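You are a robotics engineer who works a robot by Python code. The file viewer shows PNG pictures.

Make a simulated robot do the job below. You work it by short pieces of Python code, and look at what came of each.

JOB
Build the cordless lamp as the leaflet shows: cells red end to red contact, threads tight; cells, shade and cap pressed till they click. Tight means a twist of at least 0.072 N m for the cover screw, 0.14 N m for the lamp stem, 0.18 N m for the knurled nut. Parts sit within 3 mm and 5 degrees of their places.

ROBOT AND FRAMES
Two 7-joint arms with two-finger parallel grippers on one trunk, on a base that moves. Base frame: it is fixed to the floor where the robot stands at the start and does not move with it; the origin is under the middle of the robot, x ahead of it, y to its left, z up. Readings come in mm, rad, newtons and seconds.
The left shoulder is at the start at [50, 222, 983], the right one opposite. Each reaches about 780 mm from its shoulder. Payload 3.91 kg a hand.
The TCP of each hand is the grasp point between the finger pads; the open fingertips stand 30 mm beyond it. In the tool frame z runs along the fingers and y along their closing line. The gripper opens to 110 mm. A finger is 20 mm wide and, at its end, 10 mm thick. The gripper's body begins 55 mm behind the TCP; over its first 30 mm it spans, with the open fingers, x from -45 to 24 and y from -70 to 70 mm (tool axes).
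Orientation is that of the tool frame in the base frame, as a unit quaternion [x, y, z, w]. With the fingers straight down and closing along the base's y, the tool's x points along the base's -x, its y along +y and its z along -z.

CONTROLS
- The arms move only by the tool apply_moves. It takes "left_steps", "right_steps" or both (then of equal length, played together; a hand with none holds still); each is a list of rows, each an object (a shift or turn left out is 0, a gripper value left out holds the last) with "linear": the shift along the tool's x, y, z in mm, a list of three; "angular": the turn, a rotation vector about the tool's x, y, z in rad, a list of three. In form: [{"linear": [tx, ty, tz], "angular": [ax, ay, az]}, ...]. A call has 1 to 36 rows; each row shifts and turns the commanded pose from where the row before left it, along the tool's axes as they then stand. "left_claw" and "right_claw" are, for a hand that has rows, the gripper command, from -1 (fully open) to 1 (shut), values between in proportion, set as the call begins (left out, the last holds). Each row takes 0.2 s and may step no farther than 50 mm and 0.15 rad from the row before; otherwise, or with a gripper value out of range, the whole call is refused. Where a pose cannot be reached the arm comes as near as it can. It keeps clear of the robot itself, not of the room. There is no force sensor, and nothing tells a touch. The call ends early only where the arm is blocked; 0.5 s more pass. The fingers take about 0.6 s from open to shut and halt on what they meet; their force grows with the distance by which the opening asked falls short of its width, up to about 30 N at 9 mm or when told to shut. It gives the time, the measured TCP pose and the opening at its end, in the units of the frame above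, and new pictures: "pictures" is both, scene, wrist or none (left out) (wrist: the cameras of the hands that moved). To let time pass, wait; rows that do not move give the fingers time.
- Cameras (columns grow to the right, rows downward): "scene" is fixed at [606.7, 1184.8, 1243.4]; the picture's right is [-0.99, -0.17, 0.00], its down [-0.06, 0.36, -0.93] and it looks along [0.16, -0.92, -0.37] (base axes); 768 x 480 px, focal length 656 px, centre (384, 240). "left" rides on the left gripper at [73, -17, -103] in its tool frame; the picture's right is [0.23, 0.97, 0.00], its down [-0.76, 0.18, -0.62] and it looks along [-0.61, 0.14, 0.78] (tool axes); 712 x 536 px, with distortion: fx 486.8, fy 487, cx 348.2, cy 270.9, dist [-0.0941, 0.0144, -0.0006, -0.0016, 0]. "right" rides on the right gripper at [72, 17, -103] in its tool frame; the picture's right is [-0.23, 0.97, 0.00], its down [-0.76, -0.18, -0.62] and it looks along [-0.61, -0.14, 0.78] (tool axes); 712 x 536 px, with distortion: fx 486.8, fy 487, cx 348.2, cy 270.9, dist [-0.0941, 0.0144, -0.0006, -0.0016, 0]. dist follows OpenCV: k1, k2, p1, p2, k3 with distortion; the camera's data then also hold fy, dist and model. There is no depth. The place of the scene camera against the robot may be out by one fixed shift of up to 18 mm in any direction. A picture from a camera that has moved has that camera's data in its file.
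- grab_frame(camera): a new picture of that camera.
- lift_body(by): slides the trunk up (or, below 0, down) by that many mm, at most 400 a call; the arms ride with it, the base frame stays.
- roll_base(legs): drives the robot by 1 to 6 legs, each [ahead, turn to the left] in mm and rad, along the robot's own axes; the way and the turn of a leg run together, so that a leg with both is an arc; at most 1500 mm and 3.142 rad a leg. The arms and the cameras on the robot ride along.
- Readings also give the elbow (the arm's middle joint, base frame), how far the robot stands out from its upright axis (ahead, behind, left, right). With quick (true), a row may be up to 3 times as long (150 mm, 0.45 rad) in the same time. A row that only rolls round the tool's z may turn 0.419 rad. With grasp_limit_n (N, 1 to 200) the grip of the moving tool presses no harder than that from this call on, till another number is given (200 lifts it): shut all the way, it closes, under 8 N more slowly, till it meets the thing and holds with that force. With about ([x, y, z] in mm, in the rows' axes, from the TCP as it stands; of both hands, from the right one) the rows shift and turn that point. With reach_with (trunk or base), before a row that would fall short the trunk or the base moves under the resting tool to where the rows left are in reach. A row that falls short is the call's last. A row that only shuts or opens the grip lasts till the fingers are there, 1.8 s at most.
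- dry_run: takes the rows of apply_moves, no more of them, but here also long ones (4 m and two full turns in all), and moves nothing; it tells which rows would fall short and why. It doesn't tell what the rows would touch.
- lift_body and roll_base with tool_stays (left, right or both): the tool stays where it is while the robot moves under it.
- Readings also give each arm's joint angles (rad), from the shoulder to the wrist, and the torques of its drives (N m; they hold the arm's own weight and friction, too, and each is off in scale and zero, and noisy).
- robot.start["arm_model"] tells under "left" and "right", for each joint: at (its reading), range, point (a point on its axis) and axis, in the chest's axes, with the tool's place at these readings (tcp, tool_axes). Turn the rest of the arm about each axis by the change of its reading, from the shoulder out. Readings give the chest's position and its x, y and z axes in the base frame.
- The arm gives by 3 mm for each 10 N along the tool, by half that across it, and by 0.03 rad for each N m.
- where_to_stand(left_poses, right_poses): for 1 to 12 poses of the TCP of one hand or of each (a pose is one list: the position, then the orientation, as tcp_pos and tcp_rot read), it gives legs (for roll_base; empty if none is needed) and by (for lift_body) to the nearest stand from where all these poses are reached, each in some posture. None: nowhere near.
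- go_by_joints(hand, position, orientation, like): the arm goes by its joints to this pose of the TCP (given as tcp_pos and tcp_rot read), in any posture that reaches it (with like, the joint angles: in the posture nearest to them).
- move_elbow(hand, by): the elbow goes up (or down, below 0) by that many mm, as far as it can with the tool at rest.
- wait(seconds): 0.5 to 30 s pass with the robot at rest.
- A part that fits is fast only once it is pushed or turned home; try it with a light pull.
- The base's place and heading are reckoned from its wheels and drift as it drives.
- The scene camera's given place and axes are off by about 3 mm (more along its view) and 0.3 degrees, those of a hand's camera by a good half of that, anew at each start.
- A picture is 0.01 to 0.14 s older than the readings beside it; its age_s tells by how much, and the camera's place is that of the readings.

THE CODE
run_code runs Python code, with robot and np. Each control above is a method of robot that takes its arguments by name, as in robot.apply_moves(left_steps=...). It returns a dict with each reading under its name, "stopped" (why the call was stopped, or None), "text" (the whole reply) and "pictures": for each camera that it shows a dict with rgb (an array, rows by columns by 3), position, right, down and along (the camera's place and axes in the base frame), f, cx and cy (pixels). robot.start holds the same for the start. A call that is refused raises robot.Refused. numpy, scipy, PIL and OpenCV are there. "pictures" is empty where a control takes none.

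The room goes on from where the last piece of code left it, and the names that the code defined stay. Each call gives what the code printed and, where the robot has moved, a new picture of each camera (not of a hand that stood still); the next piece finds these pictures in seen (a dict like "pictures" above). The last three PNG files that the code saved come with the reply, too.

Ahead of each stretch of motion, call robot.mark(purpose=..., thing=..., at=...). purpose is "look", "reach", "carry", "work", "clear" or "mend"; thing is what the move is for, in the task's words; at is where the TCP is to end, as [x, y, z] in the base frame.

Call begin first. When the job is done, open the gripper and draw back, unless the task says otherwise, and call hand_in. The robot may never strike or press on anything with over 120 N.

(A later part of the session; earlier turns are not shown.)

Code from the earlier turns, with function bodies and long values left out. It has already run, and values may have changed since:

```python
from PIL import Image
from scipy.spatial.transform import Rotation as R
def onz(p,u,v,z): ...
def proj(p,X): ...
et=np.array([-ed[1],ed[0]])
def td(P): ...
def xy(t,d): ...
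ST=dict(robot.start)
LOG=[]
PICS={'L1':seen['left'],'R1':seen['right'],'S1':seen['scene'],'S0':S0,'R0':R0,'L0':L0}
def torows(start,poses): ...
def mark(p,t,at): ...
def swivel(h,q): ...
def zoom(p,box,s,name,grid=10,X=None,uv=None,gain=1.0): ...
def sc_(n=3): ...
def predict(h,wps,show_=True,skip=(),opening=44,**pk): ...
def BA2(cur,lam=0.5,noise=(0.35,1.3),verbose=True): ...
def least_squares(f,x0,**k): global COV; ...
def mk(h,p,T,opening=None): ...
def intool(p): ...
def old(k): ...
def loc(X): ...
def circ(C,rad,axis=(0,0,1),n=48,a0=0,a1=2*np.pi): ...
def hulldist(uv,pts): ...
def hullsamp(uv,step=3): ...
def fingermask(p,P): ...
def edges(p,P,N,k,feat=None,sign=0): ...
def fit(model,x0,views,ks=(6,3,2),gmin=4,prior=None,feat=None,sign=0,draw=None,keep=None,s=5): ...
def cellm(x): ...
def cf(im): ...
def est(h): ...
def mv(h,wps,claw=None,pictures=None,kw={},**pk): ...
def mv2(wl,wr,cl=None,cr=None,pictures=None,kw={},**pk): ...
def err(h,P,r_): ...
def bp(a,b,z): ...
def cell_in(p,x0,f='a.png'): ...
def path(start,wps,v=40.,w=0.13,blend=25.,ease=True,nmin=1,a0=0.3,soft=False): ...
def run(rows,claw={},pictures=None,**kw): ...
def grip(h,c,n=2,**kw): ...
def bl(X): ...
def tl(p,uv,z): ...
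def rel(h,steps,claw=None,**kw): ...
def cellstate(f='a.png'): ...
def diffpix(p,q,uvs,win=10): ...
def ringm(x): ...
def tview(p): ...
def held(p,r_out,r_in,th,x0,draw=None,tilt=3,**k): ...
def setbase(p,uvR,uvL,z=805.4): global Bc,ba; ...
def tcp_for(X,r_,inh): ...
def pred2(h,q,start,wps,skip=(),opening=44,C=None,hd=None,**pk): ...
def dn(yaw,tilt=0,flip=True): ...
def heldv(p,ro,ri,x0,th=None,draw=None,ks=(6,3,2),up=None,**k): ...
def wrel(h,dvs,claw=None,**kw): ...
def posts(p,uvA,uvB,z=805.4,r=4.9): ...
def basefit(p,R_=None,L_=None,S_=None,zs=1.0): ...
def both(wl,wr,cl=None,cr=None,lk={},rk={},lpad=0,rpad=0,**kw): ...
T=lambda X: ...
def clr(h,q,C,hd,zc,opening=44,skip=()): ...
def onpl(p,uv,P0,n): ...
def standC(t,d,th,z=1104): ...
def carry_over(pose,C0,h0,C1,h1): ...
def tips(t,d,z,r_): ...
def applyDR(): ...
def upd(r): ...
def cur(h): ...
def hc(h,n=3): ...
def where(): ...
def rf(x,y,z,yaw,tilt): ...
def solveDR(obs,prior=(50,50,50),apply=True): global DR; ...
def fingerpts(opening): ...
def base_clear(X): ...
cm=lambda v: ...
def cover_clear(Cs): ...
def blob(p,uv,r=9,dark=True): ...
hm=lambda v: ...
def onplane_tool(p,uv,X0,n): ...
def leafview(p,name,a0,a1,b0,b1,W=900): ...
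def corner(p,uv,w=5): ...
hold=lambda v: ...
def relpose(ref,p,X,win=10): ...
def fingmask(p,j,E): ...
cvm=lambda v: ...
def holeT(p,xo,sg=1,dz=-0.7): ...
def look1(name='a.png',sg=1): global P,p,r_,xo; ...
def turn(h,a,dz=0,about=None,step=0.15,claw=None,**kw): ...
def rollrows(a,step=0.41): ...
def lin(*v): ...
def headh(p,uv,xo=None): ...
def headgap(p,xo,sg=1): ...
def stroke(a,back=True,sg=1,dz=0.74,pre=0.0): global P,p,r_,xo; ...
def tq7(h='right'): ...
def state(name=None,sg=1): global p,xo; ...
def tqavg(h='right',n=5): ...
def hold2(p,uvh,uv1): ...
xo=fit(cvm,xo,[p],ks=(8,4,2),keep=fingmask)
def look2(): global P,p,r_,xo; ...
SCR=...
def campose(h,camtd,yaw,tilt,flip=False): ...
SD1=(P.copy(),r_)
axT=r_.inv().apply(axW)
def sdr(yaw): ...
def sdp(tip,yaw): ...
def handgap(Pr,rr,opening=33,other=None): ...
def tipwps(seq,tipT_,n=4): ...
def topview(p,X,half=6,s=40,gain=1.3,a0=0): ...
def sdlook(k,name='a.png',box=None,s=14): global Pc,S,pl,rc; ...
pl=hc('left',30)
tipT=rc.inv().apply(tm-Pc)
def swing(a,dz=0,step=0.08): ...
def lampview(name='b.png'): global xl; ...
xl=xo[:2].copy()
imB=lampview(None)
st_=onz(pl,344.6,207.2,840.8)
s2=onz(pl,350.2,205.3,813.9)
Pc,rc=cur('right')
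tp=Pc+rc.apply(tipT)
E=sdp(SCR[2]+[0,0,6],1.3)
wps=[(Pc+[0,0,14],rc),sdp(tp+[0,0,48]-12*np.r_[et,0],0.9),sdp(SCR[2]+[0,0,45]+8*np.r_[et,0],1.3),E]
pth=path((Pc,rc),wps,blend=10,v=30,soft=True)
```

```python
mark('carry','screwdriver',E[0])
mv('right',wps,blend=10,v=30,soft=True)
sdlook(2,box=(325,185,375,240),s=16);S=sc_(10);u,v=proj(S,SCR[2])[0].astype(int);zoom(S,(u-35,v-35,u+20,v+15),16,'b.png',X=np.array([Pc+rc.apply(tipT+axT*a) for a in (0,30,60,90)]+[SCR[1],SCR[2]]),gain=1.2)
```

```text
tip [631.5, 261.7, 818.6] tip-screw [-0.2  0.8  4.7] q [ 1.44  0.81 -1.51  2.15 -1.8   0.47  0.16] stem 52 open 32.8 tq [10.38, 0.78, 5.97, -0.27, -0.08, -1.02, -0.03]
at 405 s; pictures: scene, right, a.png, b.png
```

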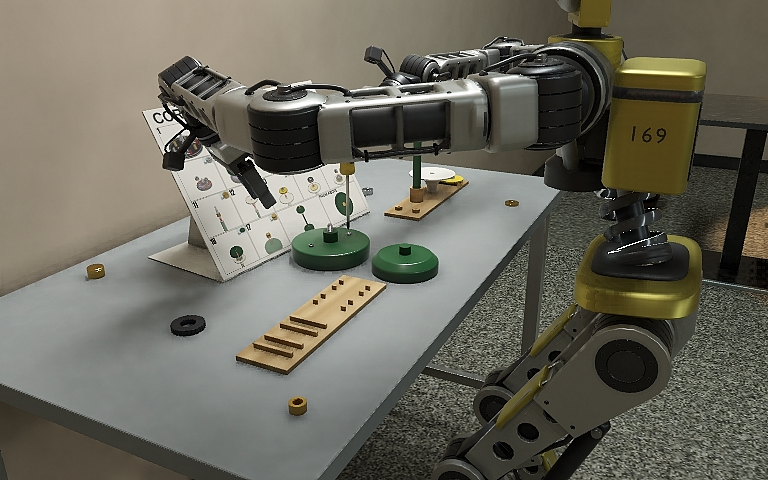

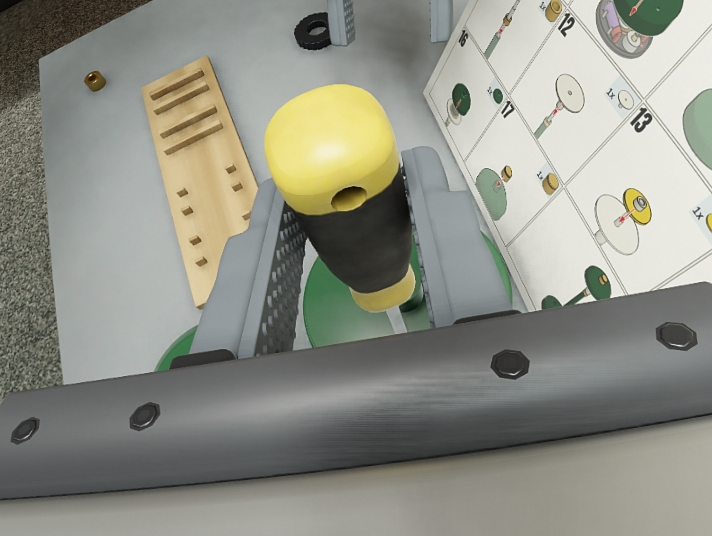

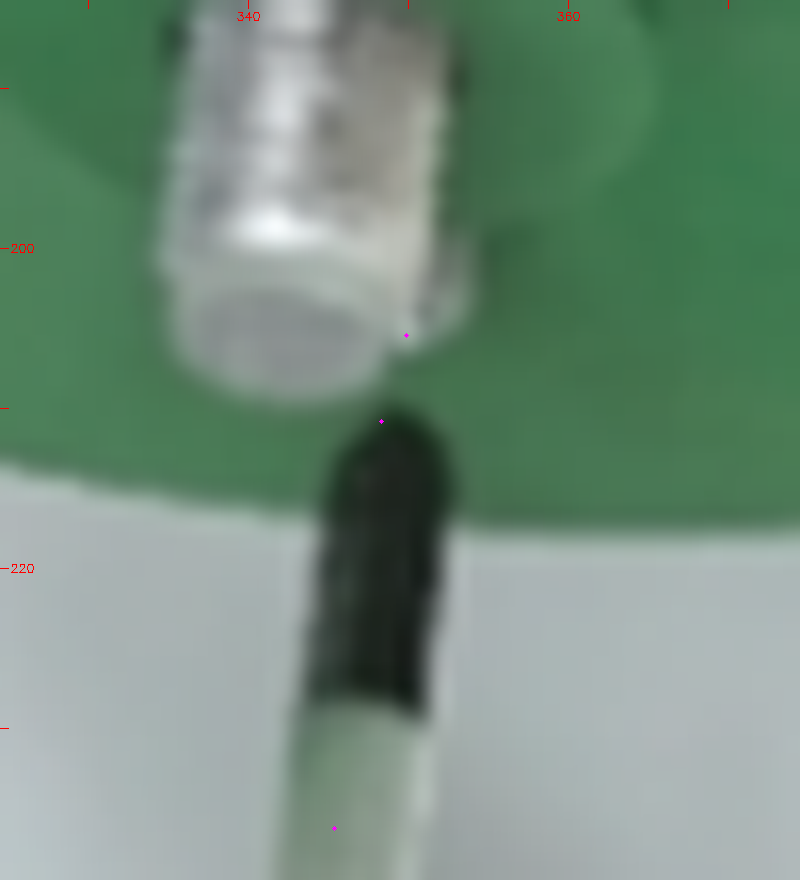

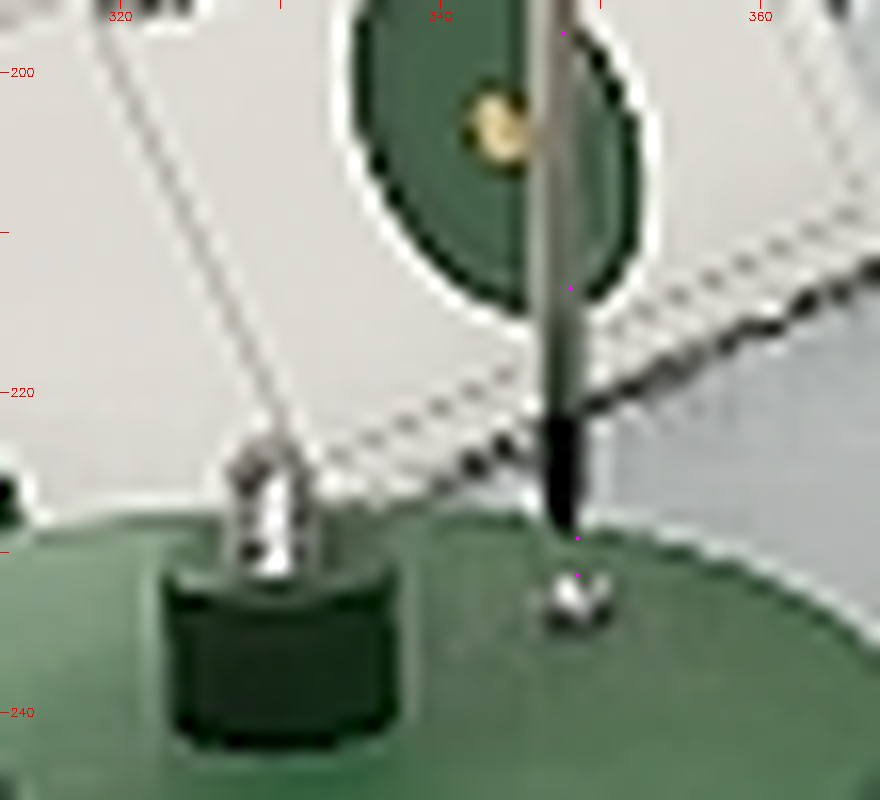

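```python
tp=Pc+rc.apply(tipT);SCR[2]=onz(pl,347.7,203.5,813.9);tm=onz(pl,349.2,210.8,tp[2]+0.4);print(T(tm),T(SCR[2]))
imA=np.array(Image.open('a.png'));tipT=rc.inv().apply(tm-Pc);d_=SCR[2]+[0,0,0.3]-tm;print(d_)
mark('work','cover screw',Pc+d_-[0,0,4])
wrel('right',[d_*[0.7,0.7,0.3],d_*[0.3,0.3,0.7]])
sdlook(2,box=(325,185,375,240),s=16);Image.fromarray(np.hstack([imA,np.array(Image.open('a.png'))])).save('a.png')
S=sc_(10);zoom(S,(u-35,v-35,u+20,v+15),16,'b.png',gain=1.2)
```

```text
[632.0, 262.6, 819.0] [633.6, 261.6, 813.9]
[-0.57  1.79 -4.82]
tip [633.9, 261.1, 813.7] tip-screw [-0.3  0.5 -0.2] q [ 1.43  0.81 -1.51  2.15 -1.84  0.46  0.18] stem 51 open 32.8 tq [10.53, 0.03, 6.01, -0.6, -0.1, -0.87, 0.04]
at 405 s; pictures: scene, right, a.png, b.png
```

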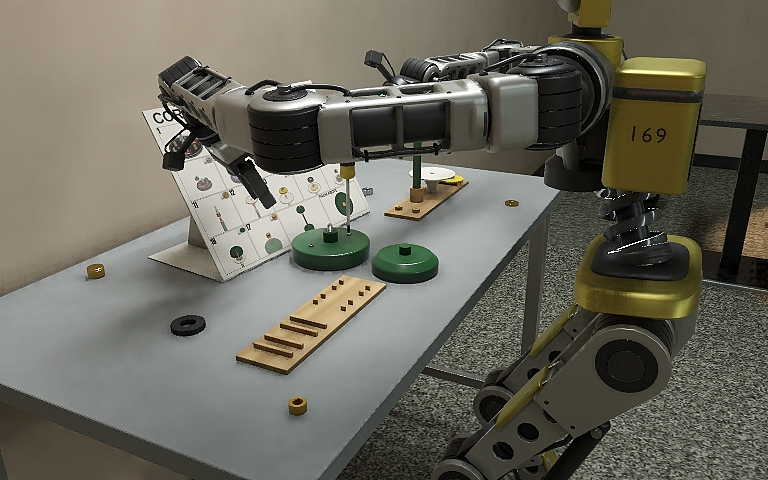

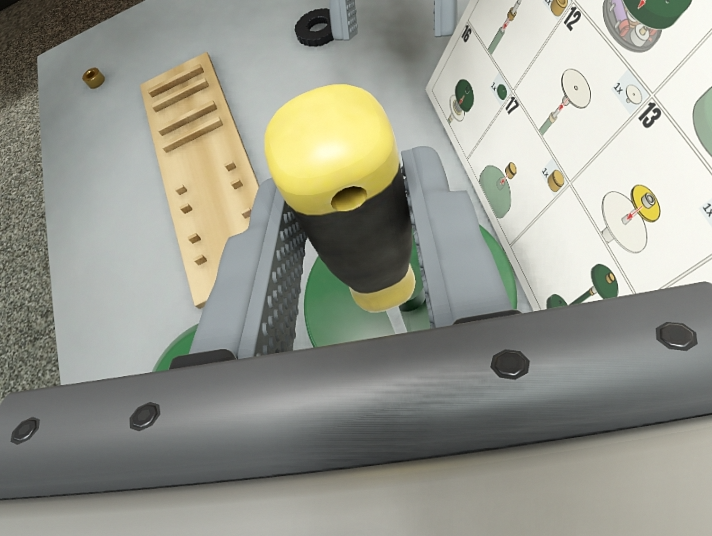

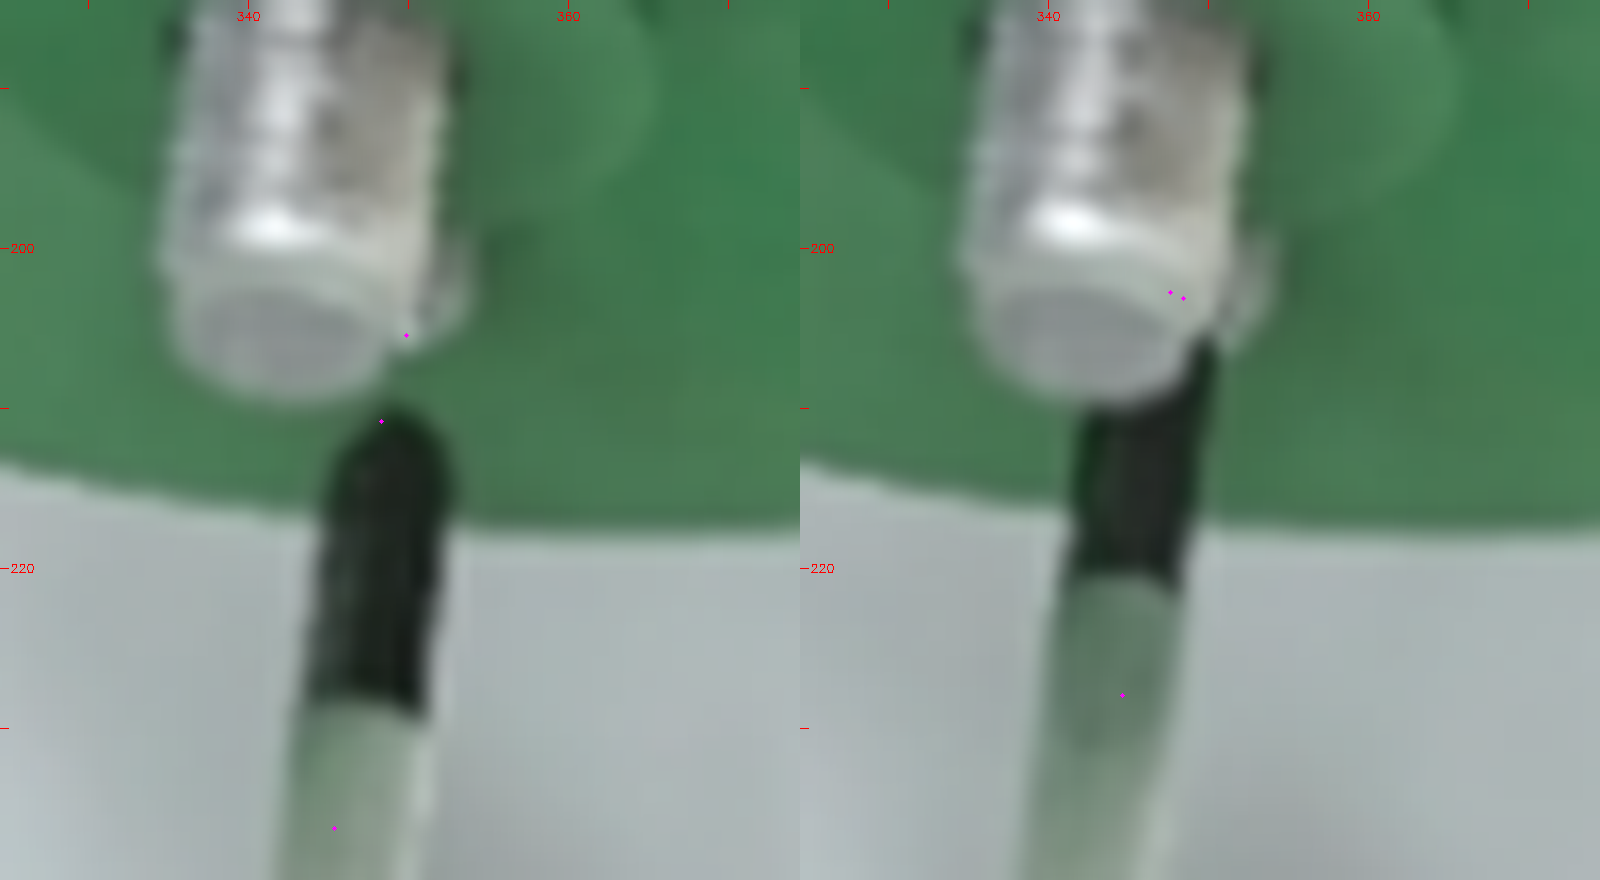

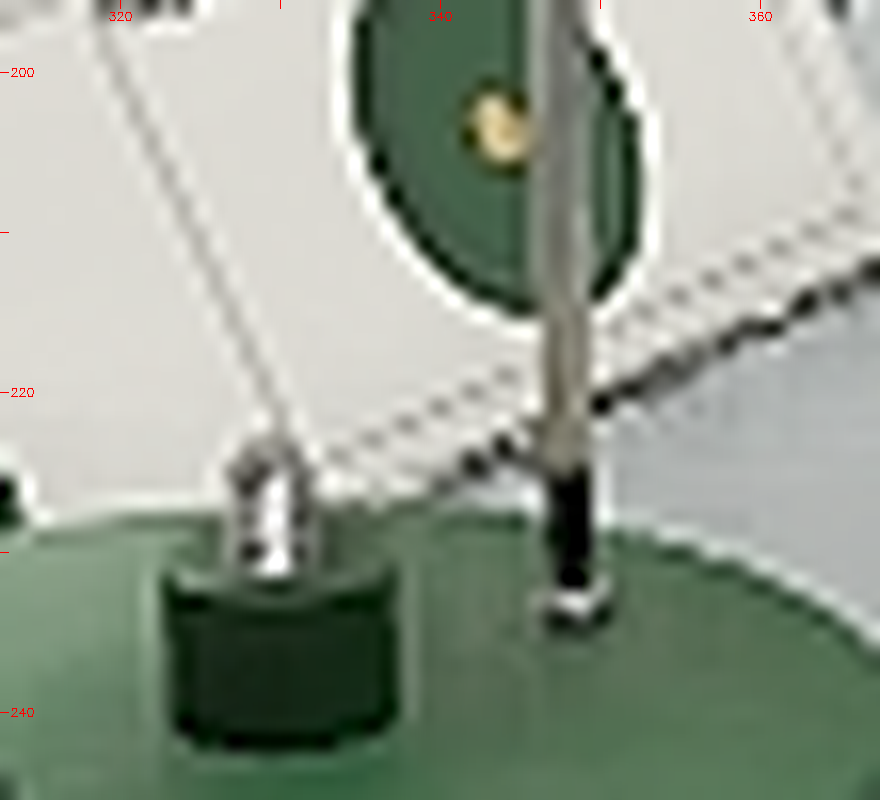

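```python
imA=np.array(Image.open('a.png'))[:,800:]
wrel('right',[[0,0,-2.2],[0,0,-2.0]])
sdlook(2,box=(325,185,375,240),s=16);Image.fromarray(np.hstack([imA,np.array(Image.open('a.png'))])).save('a.png')
```

```text
tip [633.8, 261.2, 812.5] tip-screw [-0.3  0.4 -1.4] q [ 1.42  0.81 -1.51  2.15 -1.85  0.46  0.19] stem 50 open 32.8 tq [8.86, -0.18, 4.07, -0.81, 0.06, -0.53, -0.13]
at 406 s; pictures: scene, a.png
```

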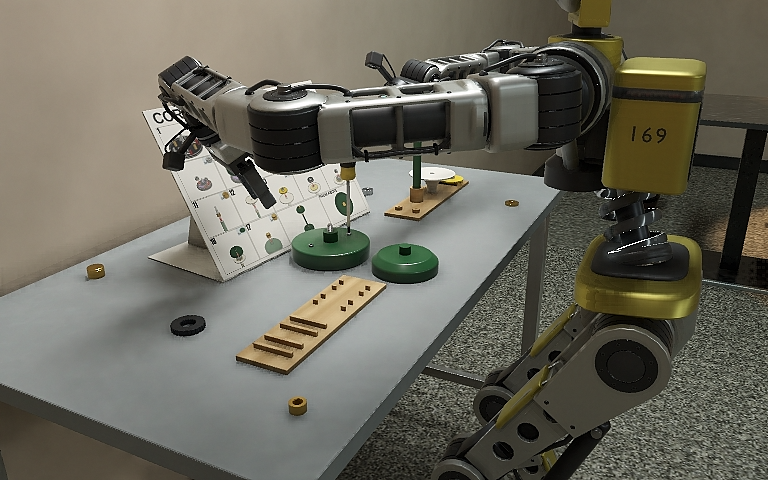

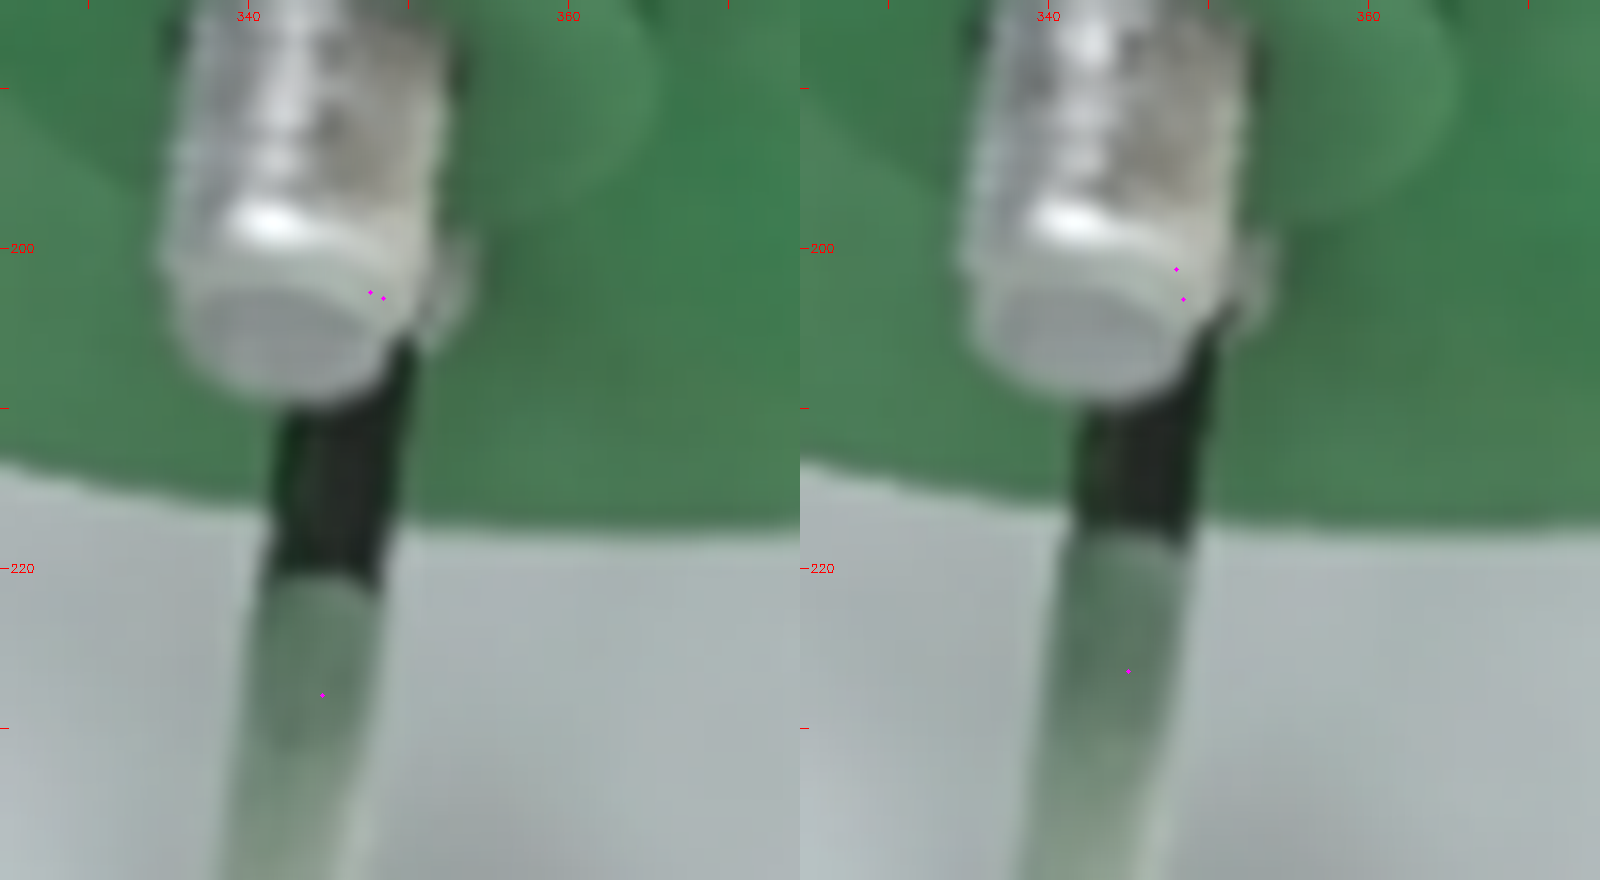

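```python
imB=zoom(pl,(300,95,410,245),6,None,gain=1.1)
mark('work','cover screw',sdp(SCR[2]-[0,0,3],0.87)[0])
swing(0.43,dz=0.5)
sdlook(2,box=(325,185,375,240),s=16);Image.fromarray(np.hstack([imB,zoom(pl,(300,95,410,245),6,None,gain=1.1)])).save('b.png')
```

```text
tip [633.8, 260.5, 811.4] tip-screw [-0.9  0.5 -2.5] q [ 1.2   0.67 -1.32  2.35 -2.64  1.    0.97] stem 73 open 32.8 tq [8.6, 1.04, 3.66, -0.2, 0.06, -0.23, 0.12]
at 408 s; pictures: scene, right, a.png, b.png
```

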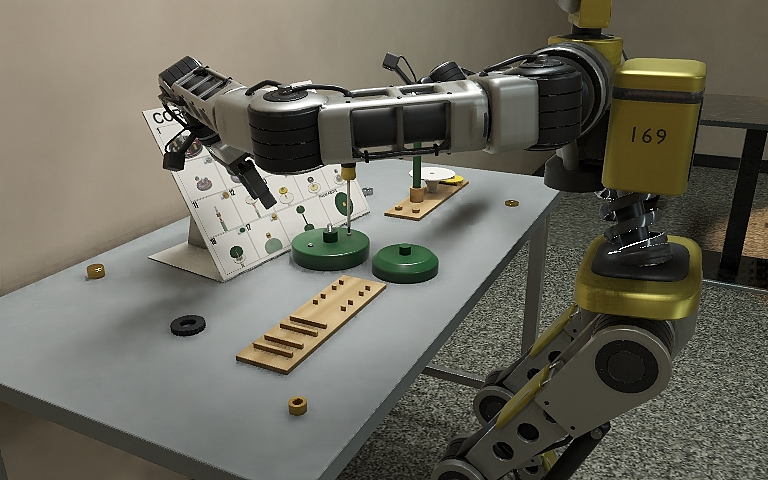

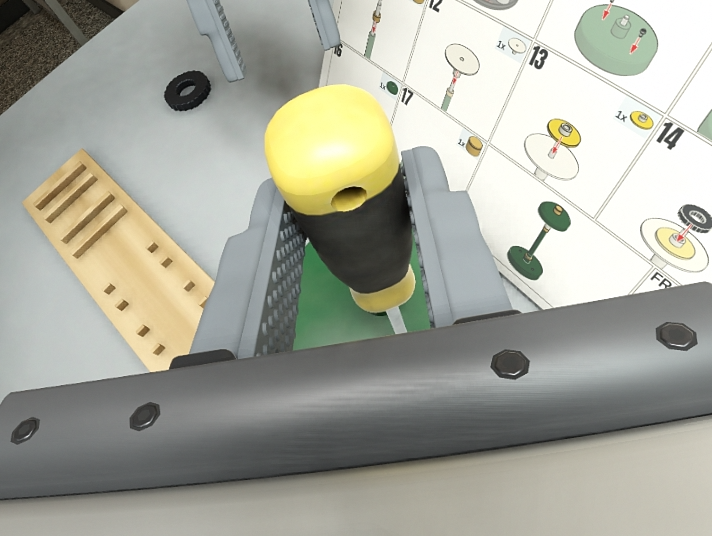

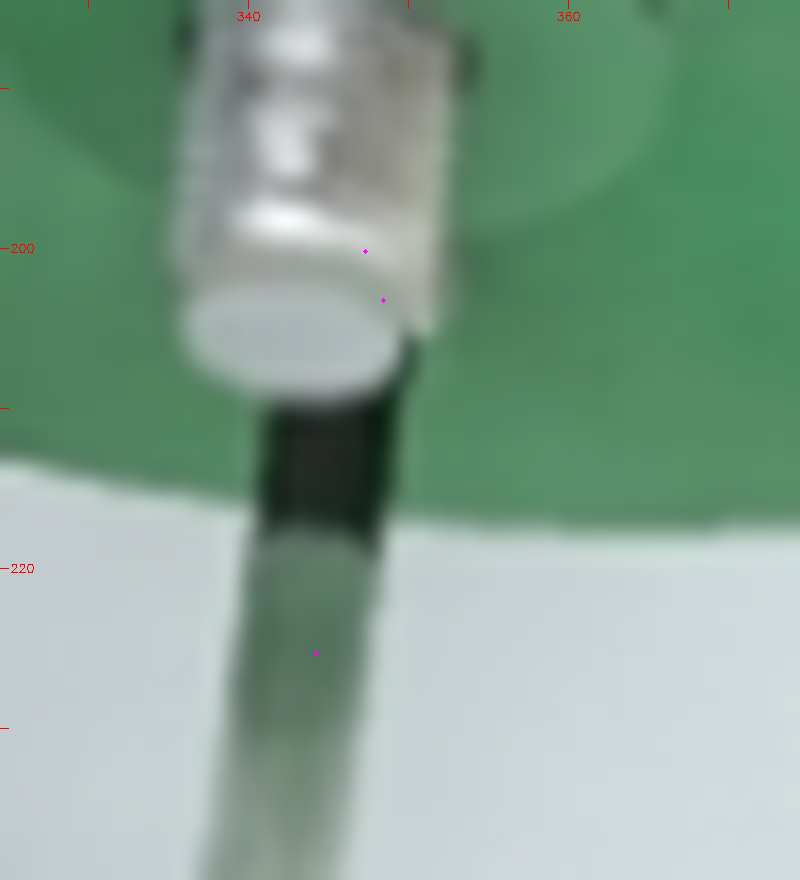

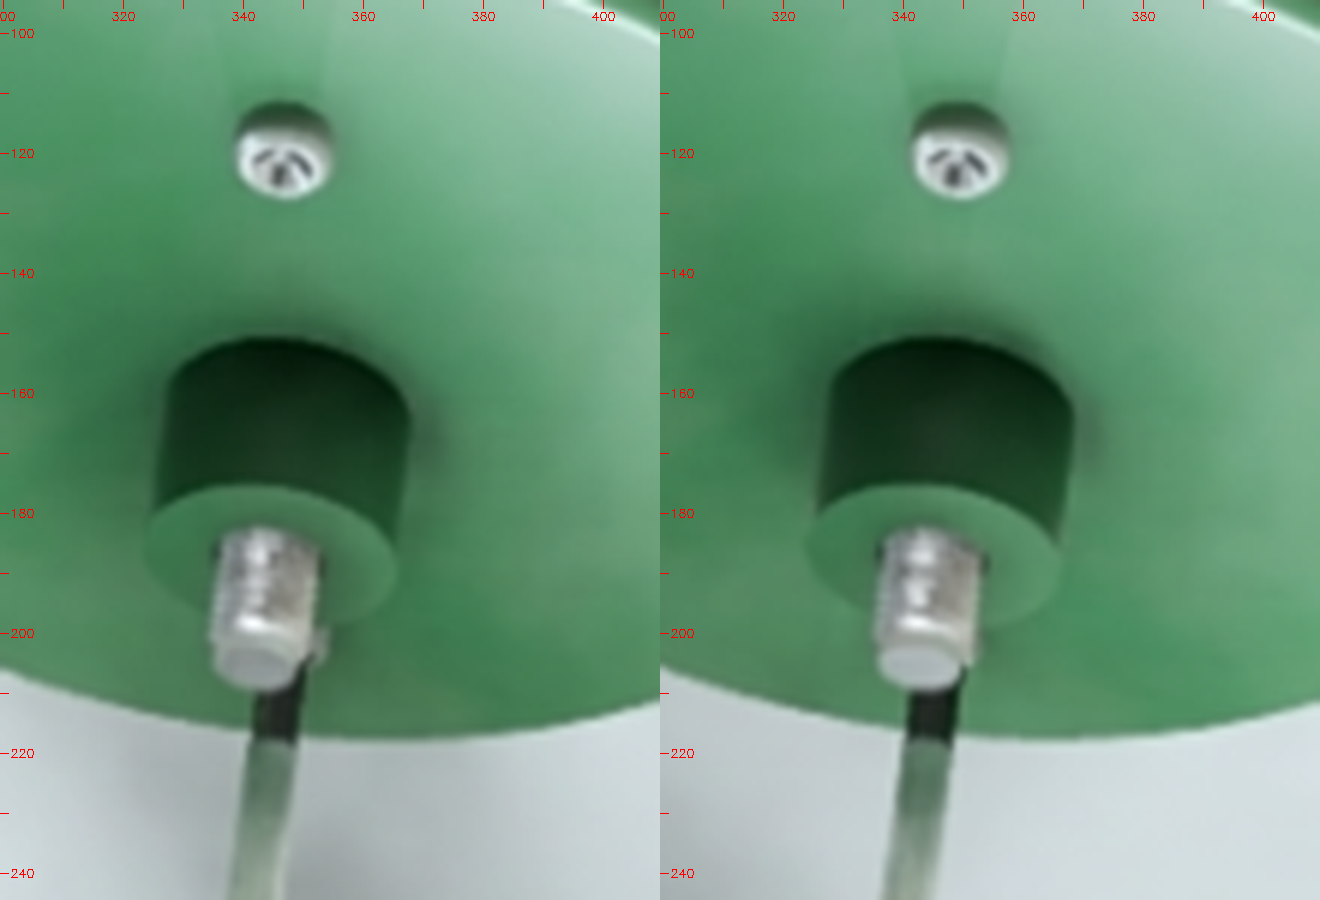

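```python
imB=zoom(pl,(300,95,410,245),6,None,gain=1.1)
swing(0.26)
sdlook(2,box=(325,185,375,240),s=16);Image.fromarray(np.hstack([imB,zoom(pl,(300,95,410,245),6,None,gain=1.1)])).save('b.png')
```

```text
tip [633.5, 260.6, 811.7] tip-screw [-0.9  0.3 -2.2] q [ 1.19  0.5  -1.37  2.38 -2.86  1.39  1.21] stem 62 open 32.8 tq [8.11, 0.37, 2.98, 0.01, -0.19, 0.19, 0.23]
at 409 s; pictures: scene, right, a.png, b.png
```

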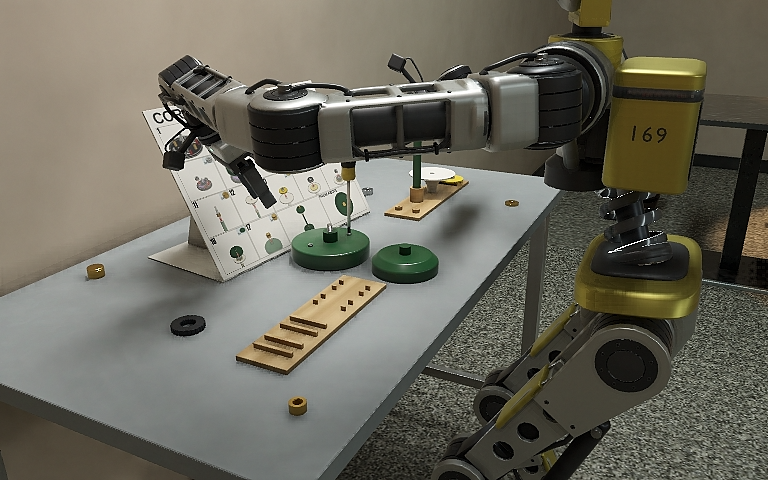

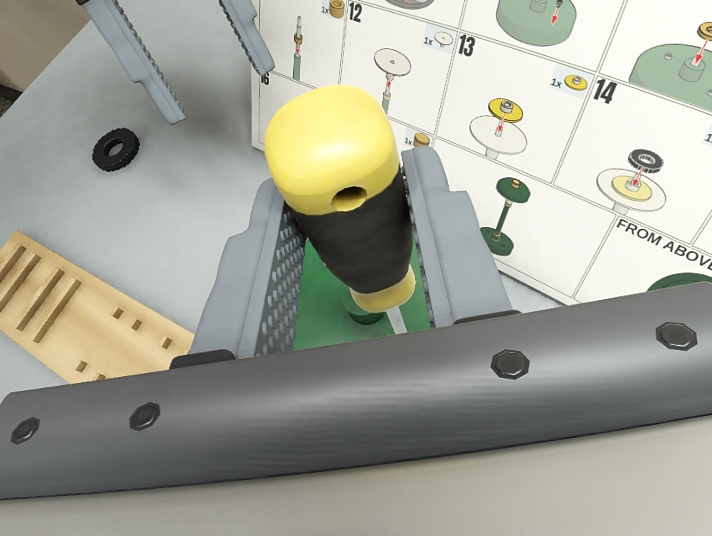

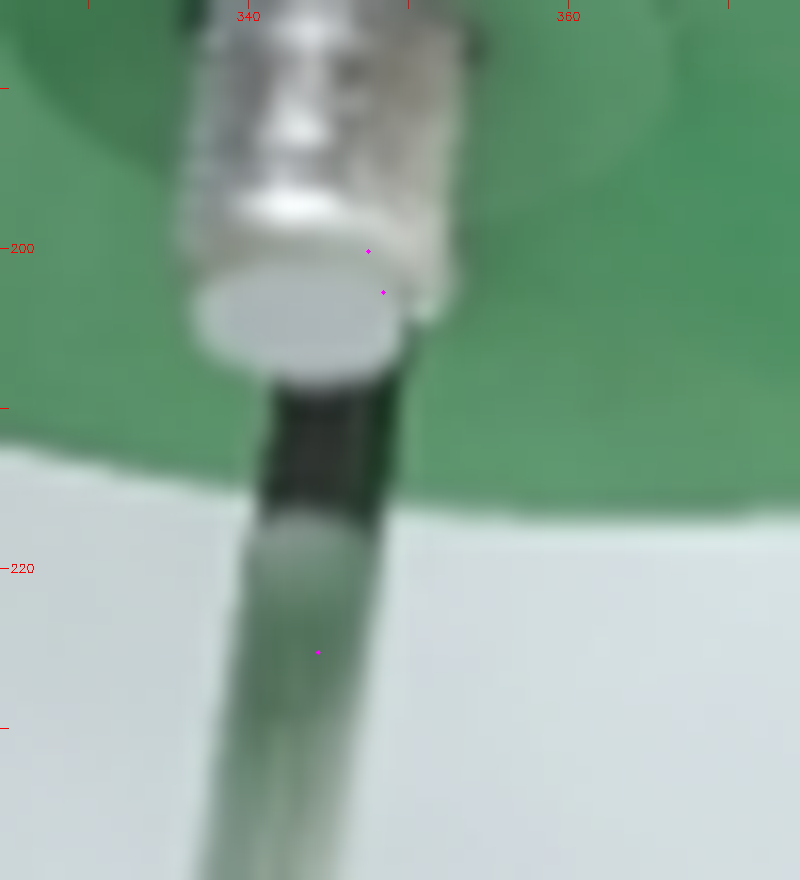

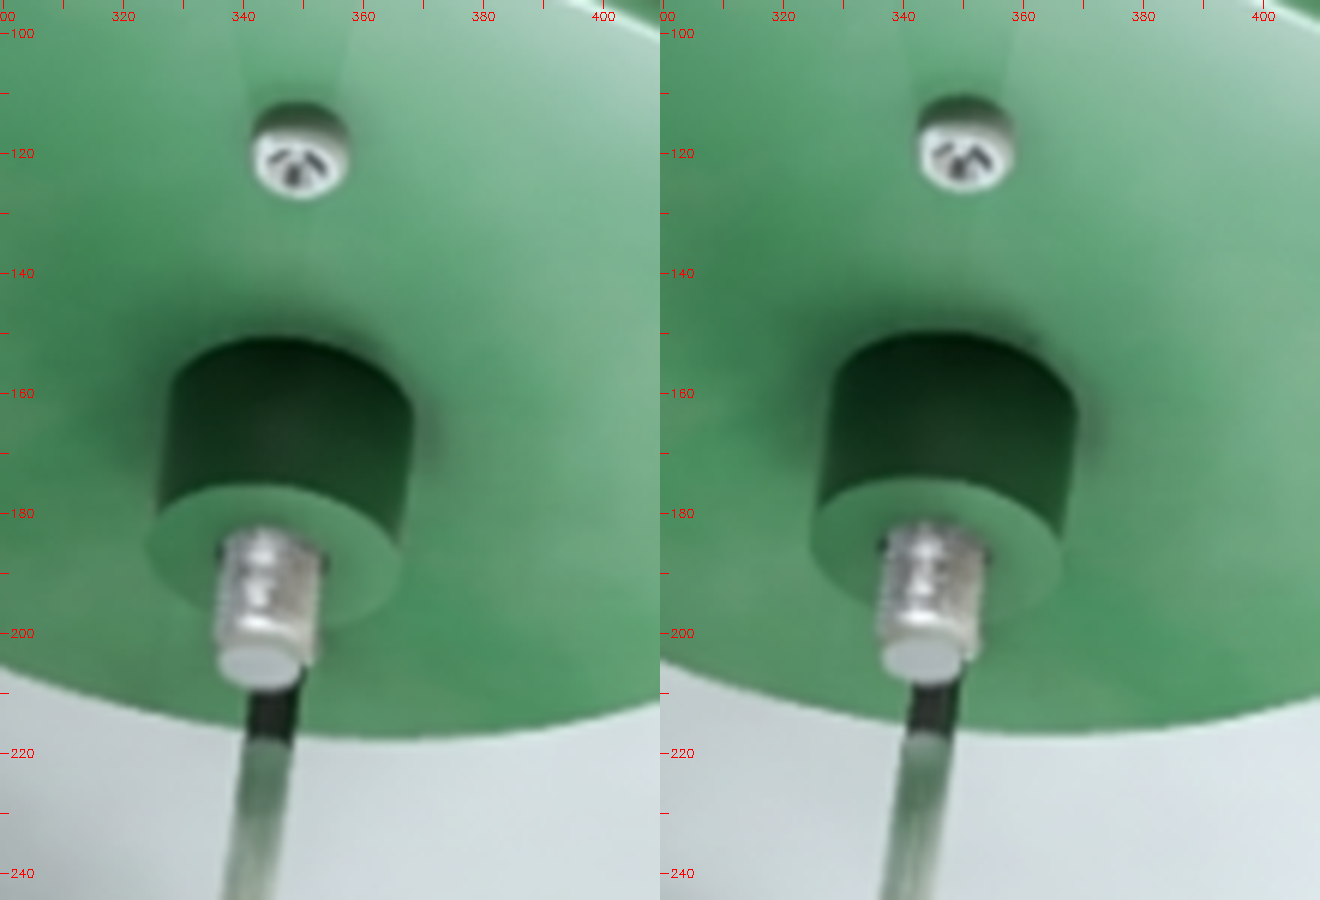

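```python
Pc,rc=cur('right');ax=rc.inv().apply([0,0,-1]);tp=Pc+rc.apply(tipT)
print(robot.dry_run(right_steps=[{'angular':list(map(float,ax*0.07))}]*5,about=list(map(float,tipT)))['text'])
for a in (0.15,0.3):
    predict('right',[(tp+R.from_euler('z',-b).apply(Pc-tp),R.from_euler('z',-b)*rc) for b in (a/2,a)],opening=33)
for l in LOG[-9:]: print(np.round(l['right_joint angles'],2),l['right_joint torques'])
```

```text
every row is in reach
q end [ 1.41  0.4  -1.57  2.36 -2.86  1.56  1.5 ] min [ 1.31  0.4  -1.57  2.36 -2.86  1.41  1.33] max [ 1.41  0.49 -1.48  2.38 -2.85  1.56  1.5 ] err 0.0 swivel 1.68 {'leaf': 150, 'wall': 385, 'stem': 36, 'white': 143, 'shade': 144, 'cover': 157, 'nut': 260, 'base': 124, 'cap': 443, 'ring': 358, 'sleeve': 468, 'handle': 161, 'fin': 245}
q end [ 1.41  0.28 -1.58  2.31 -2.86  1.76  1.59] min [ 1.32  0.28 -1.58  2.31 -2.86  1.42  1.35] max [ 1.42  0.48 -1.49  2.38 -2.85  1.76  1.59] err 0.0 swivel 1.69 {'leaf': 150, 'wall': 385, 'stem': 14, 'white': 147, 'shade': 144, 'cover': 157, 'nut': 259, 'base': 124, 'cap': 439, 'ring': 356, 'sleeve': 456, 'handle': 161, 'fin': 244}
[ 1.61  0.52 -1.72  1.91 -1.93  0.33  0.39] [12.1, -0.25, 7.06, -1.17, -0.12, -0.89, 0.04]
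[ 1.6   0.52 -1.72  1.91 -1.94  0.33  0.39] [11.59, -0.14, 5.11, -1.03, -0.11, -0.56, -0.01]
[ 1.32  0.45 -1.46  2.07 -2.61  0.85  0.97] [9.85, -0.38, 4.79, -0.16, -0.31, 0.04, 0.21]
[ 1.28  0.31 -1.44  2.1  -2.82  1.22  1.2 ] [9.26, -0.57, 3.87, -0.06, 0.23, 0.15, 0.24]
[ 1.44  0.82 -1.51  2.14 -1.8   0.47  0.16] [10.38, 0.78, 5.97, -0.27, -0.08, -1.02, -0.03]
[ 1.43  0.81 -1.51  2.15 -1.84  0.46  0.18] [10.53, 0.03, 6.01, -0.6, -0.1, -0.87, 0.04]
[ 1.42  0.81 -1.51  2.15 -1.85  0.46  0.19] [8.86, -0.18, 4.07, -0.81, 0.06, -0.53, -0.13]
[ 1.2   0.67 -1.32  2.35 -2.64  1.    0.97] [8.6, 1.04, 3.66, -0.2, 0.06, -0.23, 0.12]
[ 1.19  0.5  -1.37  2.38 -2.86  1.39  1.21] [8.11, 0.37, 2.98, 0.01, -0.19, 0.19, 0.23]
at 409 s; pictures: scene
```

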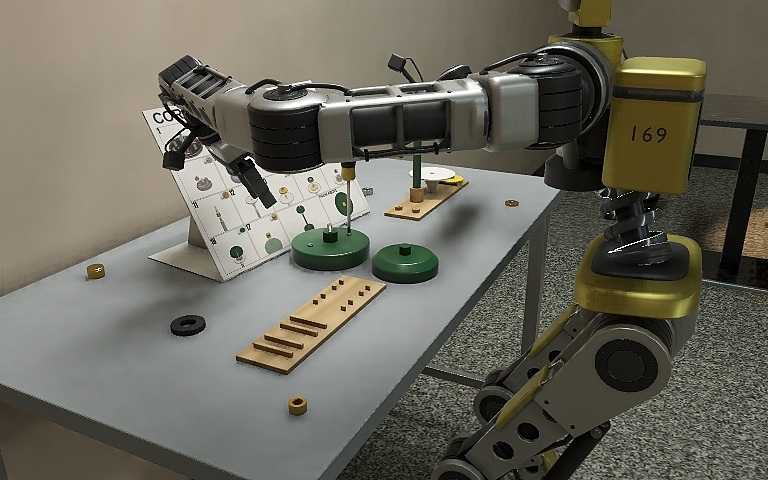

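```python
imB=zoom(pl,(300,95,410,245),6,None,gain=1.1)
swing(0.17,step=0.06)
sdlook(2,box=(325,185,375,240),s=16);Image.fromarray(np.hstack([imB,zoom(pl,(300,95,410,245),6,None,gain=1.1)])).save('b.png')
```

```text
tip [634.3, 259.3, 811.1] tip-screw [-2.   1.4 -2.8] q [ 1.4   0.38 -1.55  2.36 -2.85  1.59  1.5 ] stem 30 open 32.8 tq [8.23, -0.37, 3.21, -0.98, -0.33, 0.27, 0.28]
at 410 s; pictures: scene, right, a.png, b.png
```

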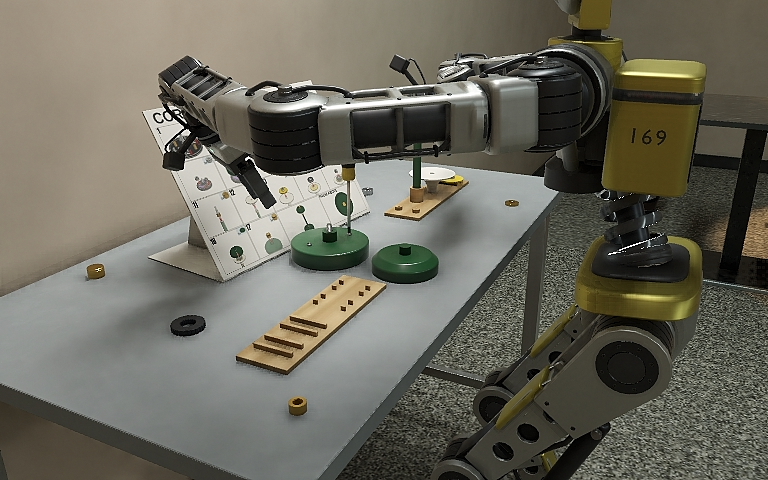

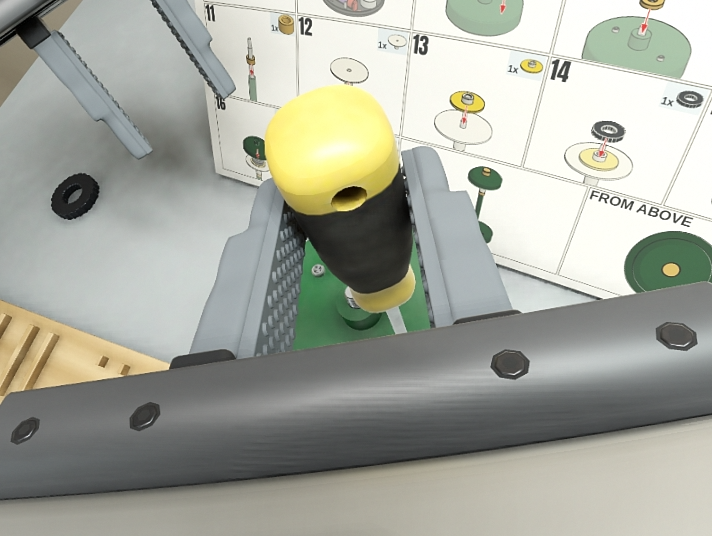

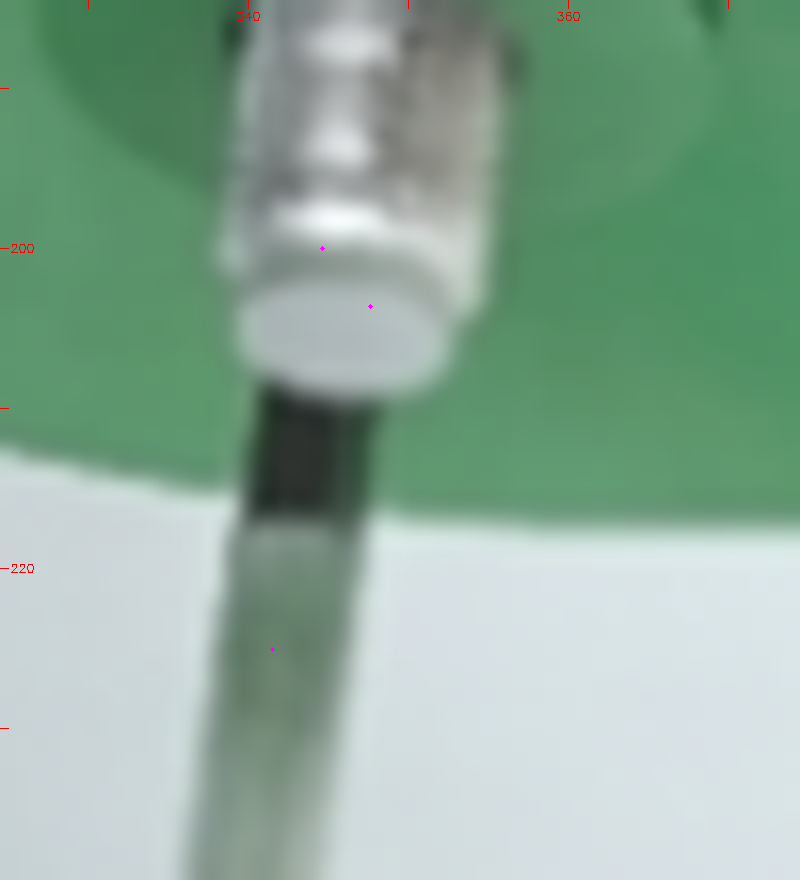

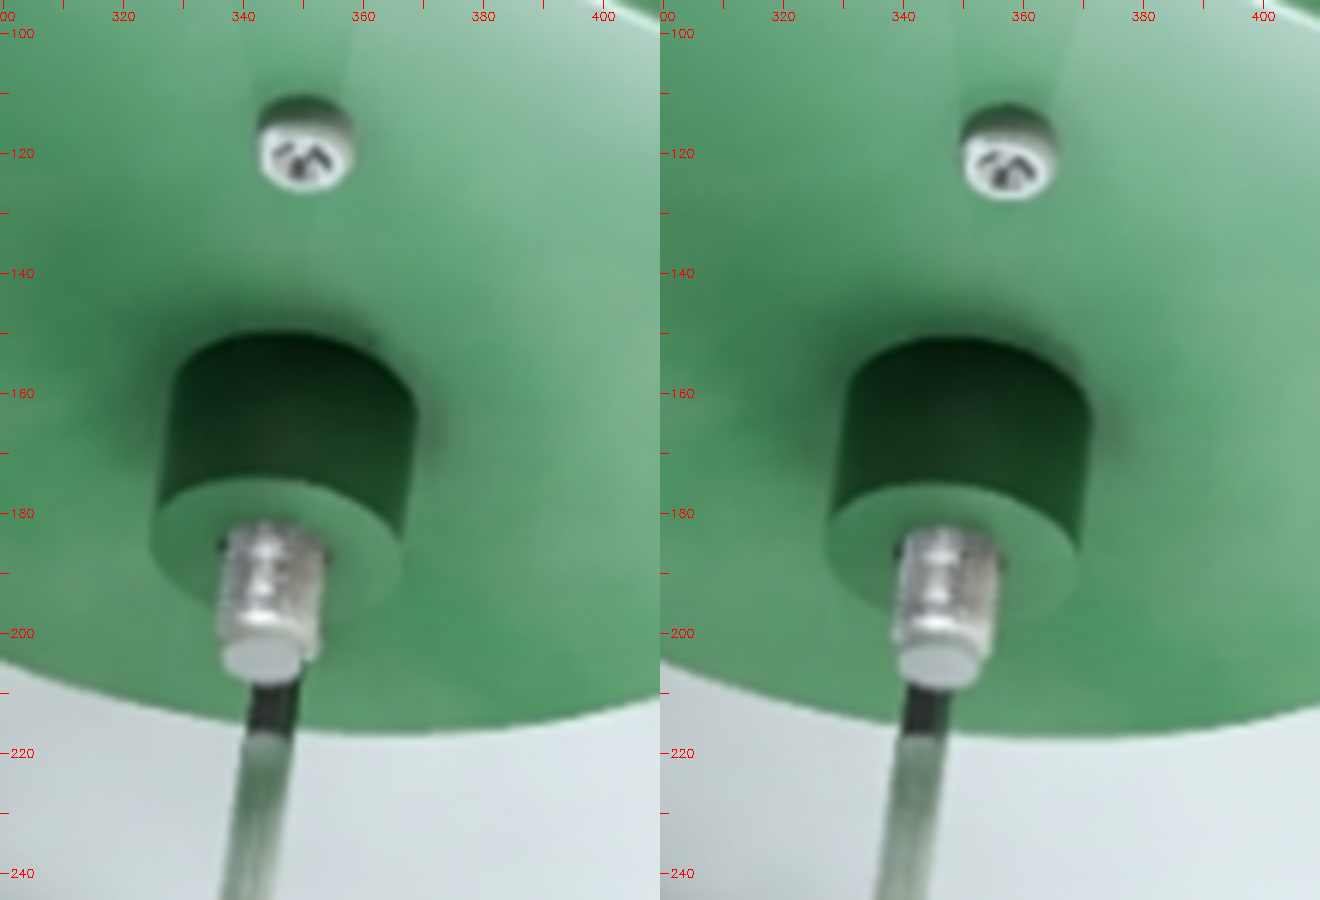

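```python
Pc,rc=cur('right');tp=Pc+rc.apply(tipT)
Pd,rd=SD1[0]+[0,0,0.8],SD1[1]
wps=[(Pc+[0,0,14],rc),sdp(tp+[0,0,42]-8*np.r_[et,0],0.85),(Pd+[0,0,80],rd),(Pd,rd)]
pth=path((Pc,rc),wps,blend=14,soft=True);print([T(a+b.apply(tipT)) for a,b in pth])
predict('right',wps,opening=33,skip=('handle',))
print(robot.dry_run(right_steps=torows((Pc,rc),pth))['text'])
```

```text
[[634.3, 259.3, 812.5], [634.3, 259.3, 815.9], [634.1, 259.3, 822.0], [633.3, 259.4, 828.8], [631.9, 259.6, 834.1], [629.5, 259.6, 842.5], [626.7, 259.0, 850.9], [610.3, 239.6, 842.4], [594.5, 218.7, 833.5], [579.5, 197.6, 826.9], [565.5, 176.7, 822.6], [552.7, 156.2, 820.5], [541.1, 136.3, 820.5], [530.8, 117.4, 822.4], [521.8, 99.7, 826.1], [514.3, 83.4, 831.3], [508.2, 68.6, 837.8], [503.4, 55.7, 845.3], [500.1, 44.7, 853.7], [498.0, 35.8, 862.5], [497.5, 32.5, 839.8], [497.5, 32.5, 809.4], [497.5, 32.5, 792.3], [497.5, 32.5, 786.6]]
q end [ 1.39  0.44 -1.68  1.67 -1.4   1.57  1.12] min [ 1.39  0.4  -1.68  1.67 -2.81  1.02  1.12] max [ 1.62  0.7  -1.45  2.4  -1.28  1.67  1.47] err 0.0 swivel 1.56 {'leaf': 44, 'wall': 326, 'stem': 1, 'white': 155, 'shade': 70, 'cover': 52, 'nut': 201, 'base': 78, 'cap': 424, 'ring': 364, 'sleeve': 474, 'fin': 234}
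every row is in reach
at 410 s; pictures: scene
```

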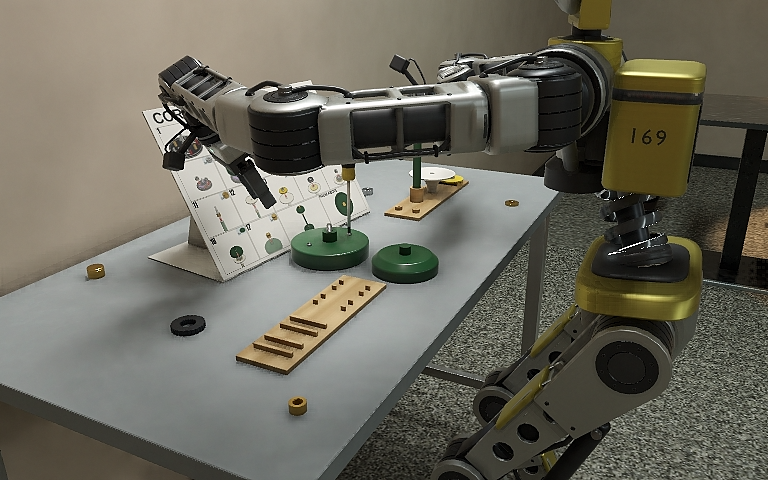

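```python
C0=np.array(ST['chest position']);q0=np.array(ST['right_joint angles']);print(C0)
for up_ in (60,90,125):
    C1=C0+[0,0,up_];st=(Pc+[0,0,up_],rc)
    wps=[(Pd+[0,0,80],rd),(Pd,rd)]
    q,w1,e1,m1=pred2('right',q0,st,wps,opening=33,C=C1,skip=('handle',));print(up_,q,w1,e1,m1,swivel('right',q))
stW=np.r_[xy(336,260),900];cand=[]
allp={k:v for k,v in globals().items() if isinstance(v,dict) and 'rgb' in v and 'position' in v and 'dist' in v}
for k in PICS:
    try: allp['old_'+k]=old(k)
    except Exception: pass
for k,v in allp.items():
    uv=proj(v,[stW-[0,0,80],stW,stW+[0,0,110]]);dd_=np.linalg.norm(stW-v['position'])
    ok=[(0<u<712 and 0<w<340) for u,w in uv]
    if sum(ok)>=1 and (stW-v['position'])@v['along']>0.6*dd_: cand.append((round(dd_),k,ok))
print(sorted(cand,key=lambda a:a[0]))
```

```text
[ 455.9  183.8 1097.6]
60 [ 1.08  0.41 -1.46  1.57 -1.68  1.67  1.06] {'leaf': 44, 'wall': 326, 'stem': 15, 'white': 143, 'shade': 70, 'cover': 52, 'nut': 201, 'base': 78, 'cap': 424, 'ring': 390, 'sleeve': 496, 'fin': 234} 0.0006054439231276363 [1.58 0.79 1.03 0.16 0.09 0.22 1.51] 1.8293764787635185
90 [ 1.04  0.39 -1.5   1.51 -1.72  1.62  1.02] {'leaf': 44, 'wall': 326, 'stem': 21, 'white': 163, 'shade': 70, 'cover': 52, 'nut': 201, 'base': 78, 'cap': 424, 'ring': 392, 'sleeve': 508, 'fin': 234} 0.0006735019084010956 [1.58 0.79 1.03 0.16 0.08 0.27 1.51] 1.8155725165730119
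125 [ 1.    0.36 -1.54  1.42 -1.75  1.55  0.97] {'leaf': 44, 'wall': 326, 'stem': 29, 'white': 168, 'shade': 70, 'cover': 52, 'nut': 201, 'base': 78, 'cap': 424, 'ring': 392, 'sleeve': 509, 'fin': 235} 0.0007639808243997362 [1.58 0.76 1.03 0.16 0.08 0.34 1.51] 1.8003110937768159
[(157, 'pS1', [np.True_, np.False_, np.False_]), (159, 'pT', [np.True_, np.False_, np.False_]), (169, 'pb', [np.True_, np.False_, np.False_]), (169, 'p1', [np.True_, np.False_, np.False_]), (286, 'R3', [np.False_, np.True_, np.False_]), (286, 'old_R3', [np.False_, np.True_, np.False_]), (290, 'R3c', [np.False_, np.True_, np.False_]), (414, 'old_R1', [np.True_, np.False_, np.False_]), (417, 'R1', [np.True_, np.False_, np.False_]), (418, 'R1c', [np.True_, np.False_, np.False_]), (425, 'old_R4', [np.True_, np.False_, np.False_]), (443, 'old_R10', [np.True_, np.True_, np.True_]), (582, 'pl', [np.True_, np.False_, np.False_]), (582, 'pl2', [np.True_, np.False_, np.False_])]
at 410 s; pictures: none, as the robot has not moved
```

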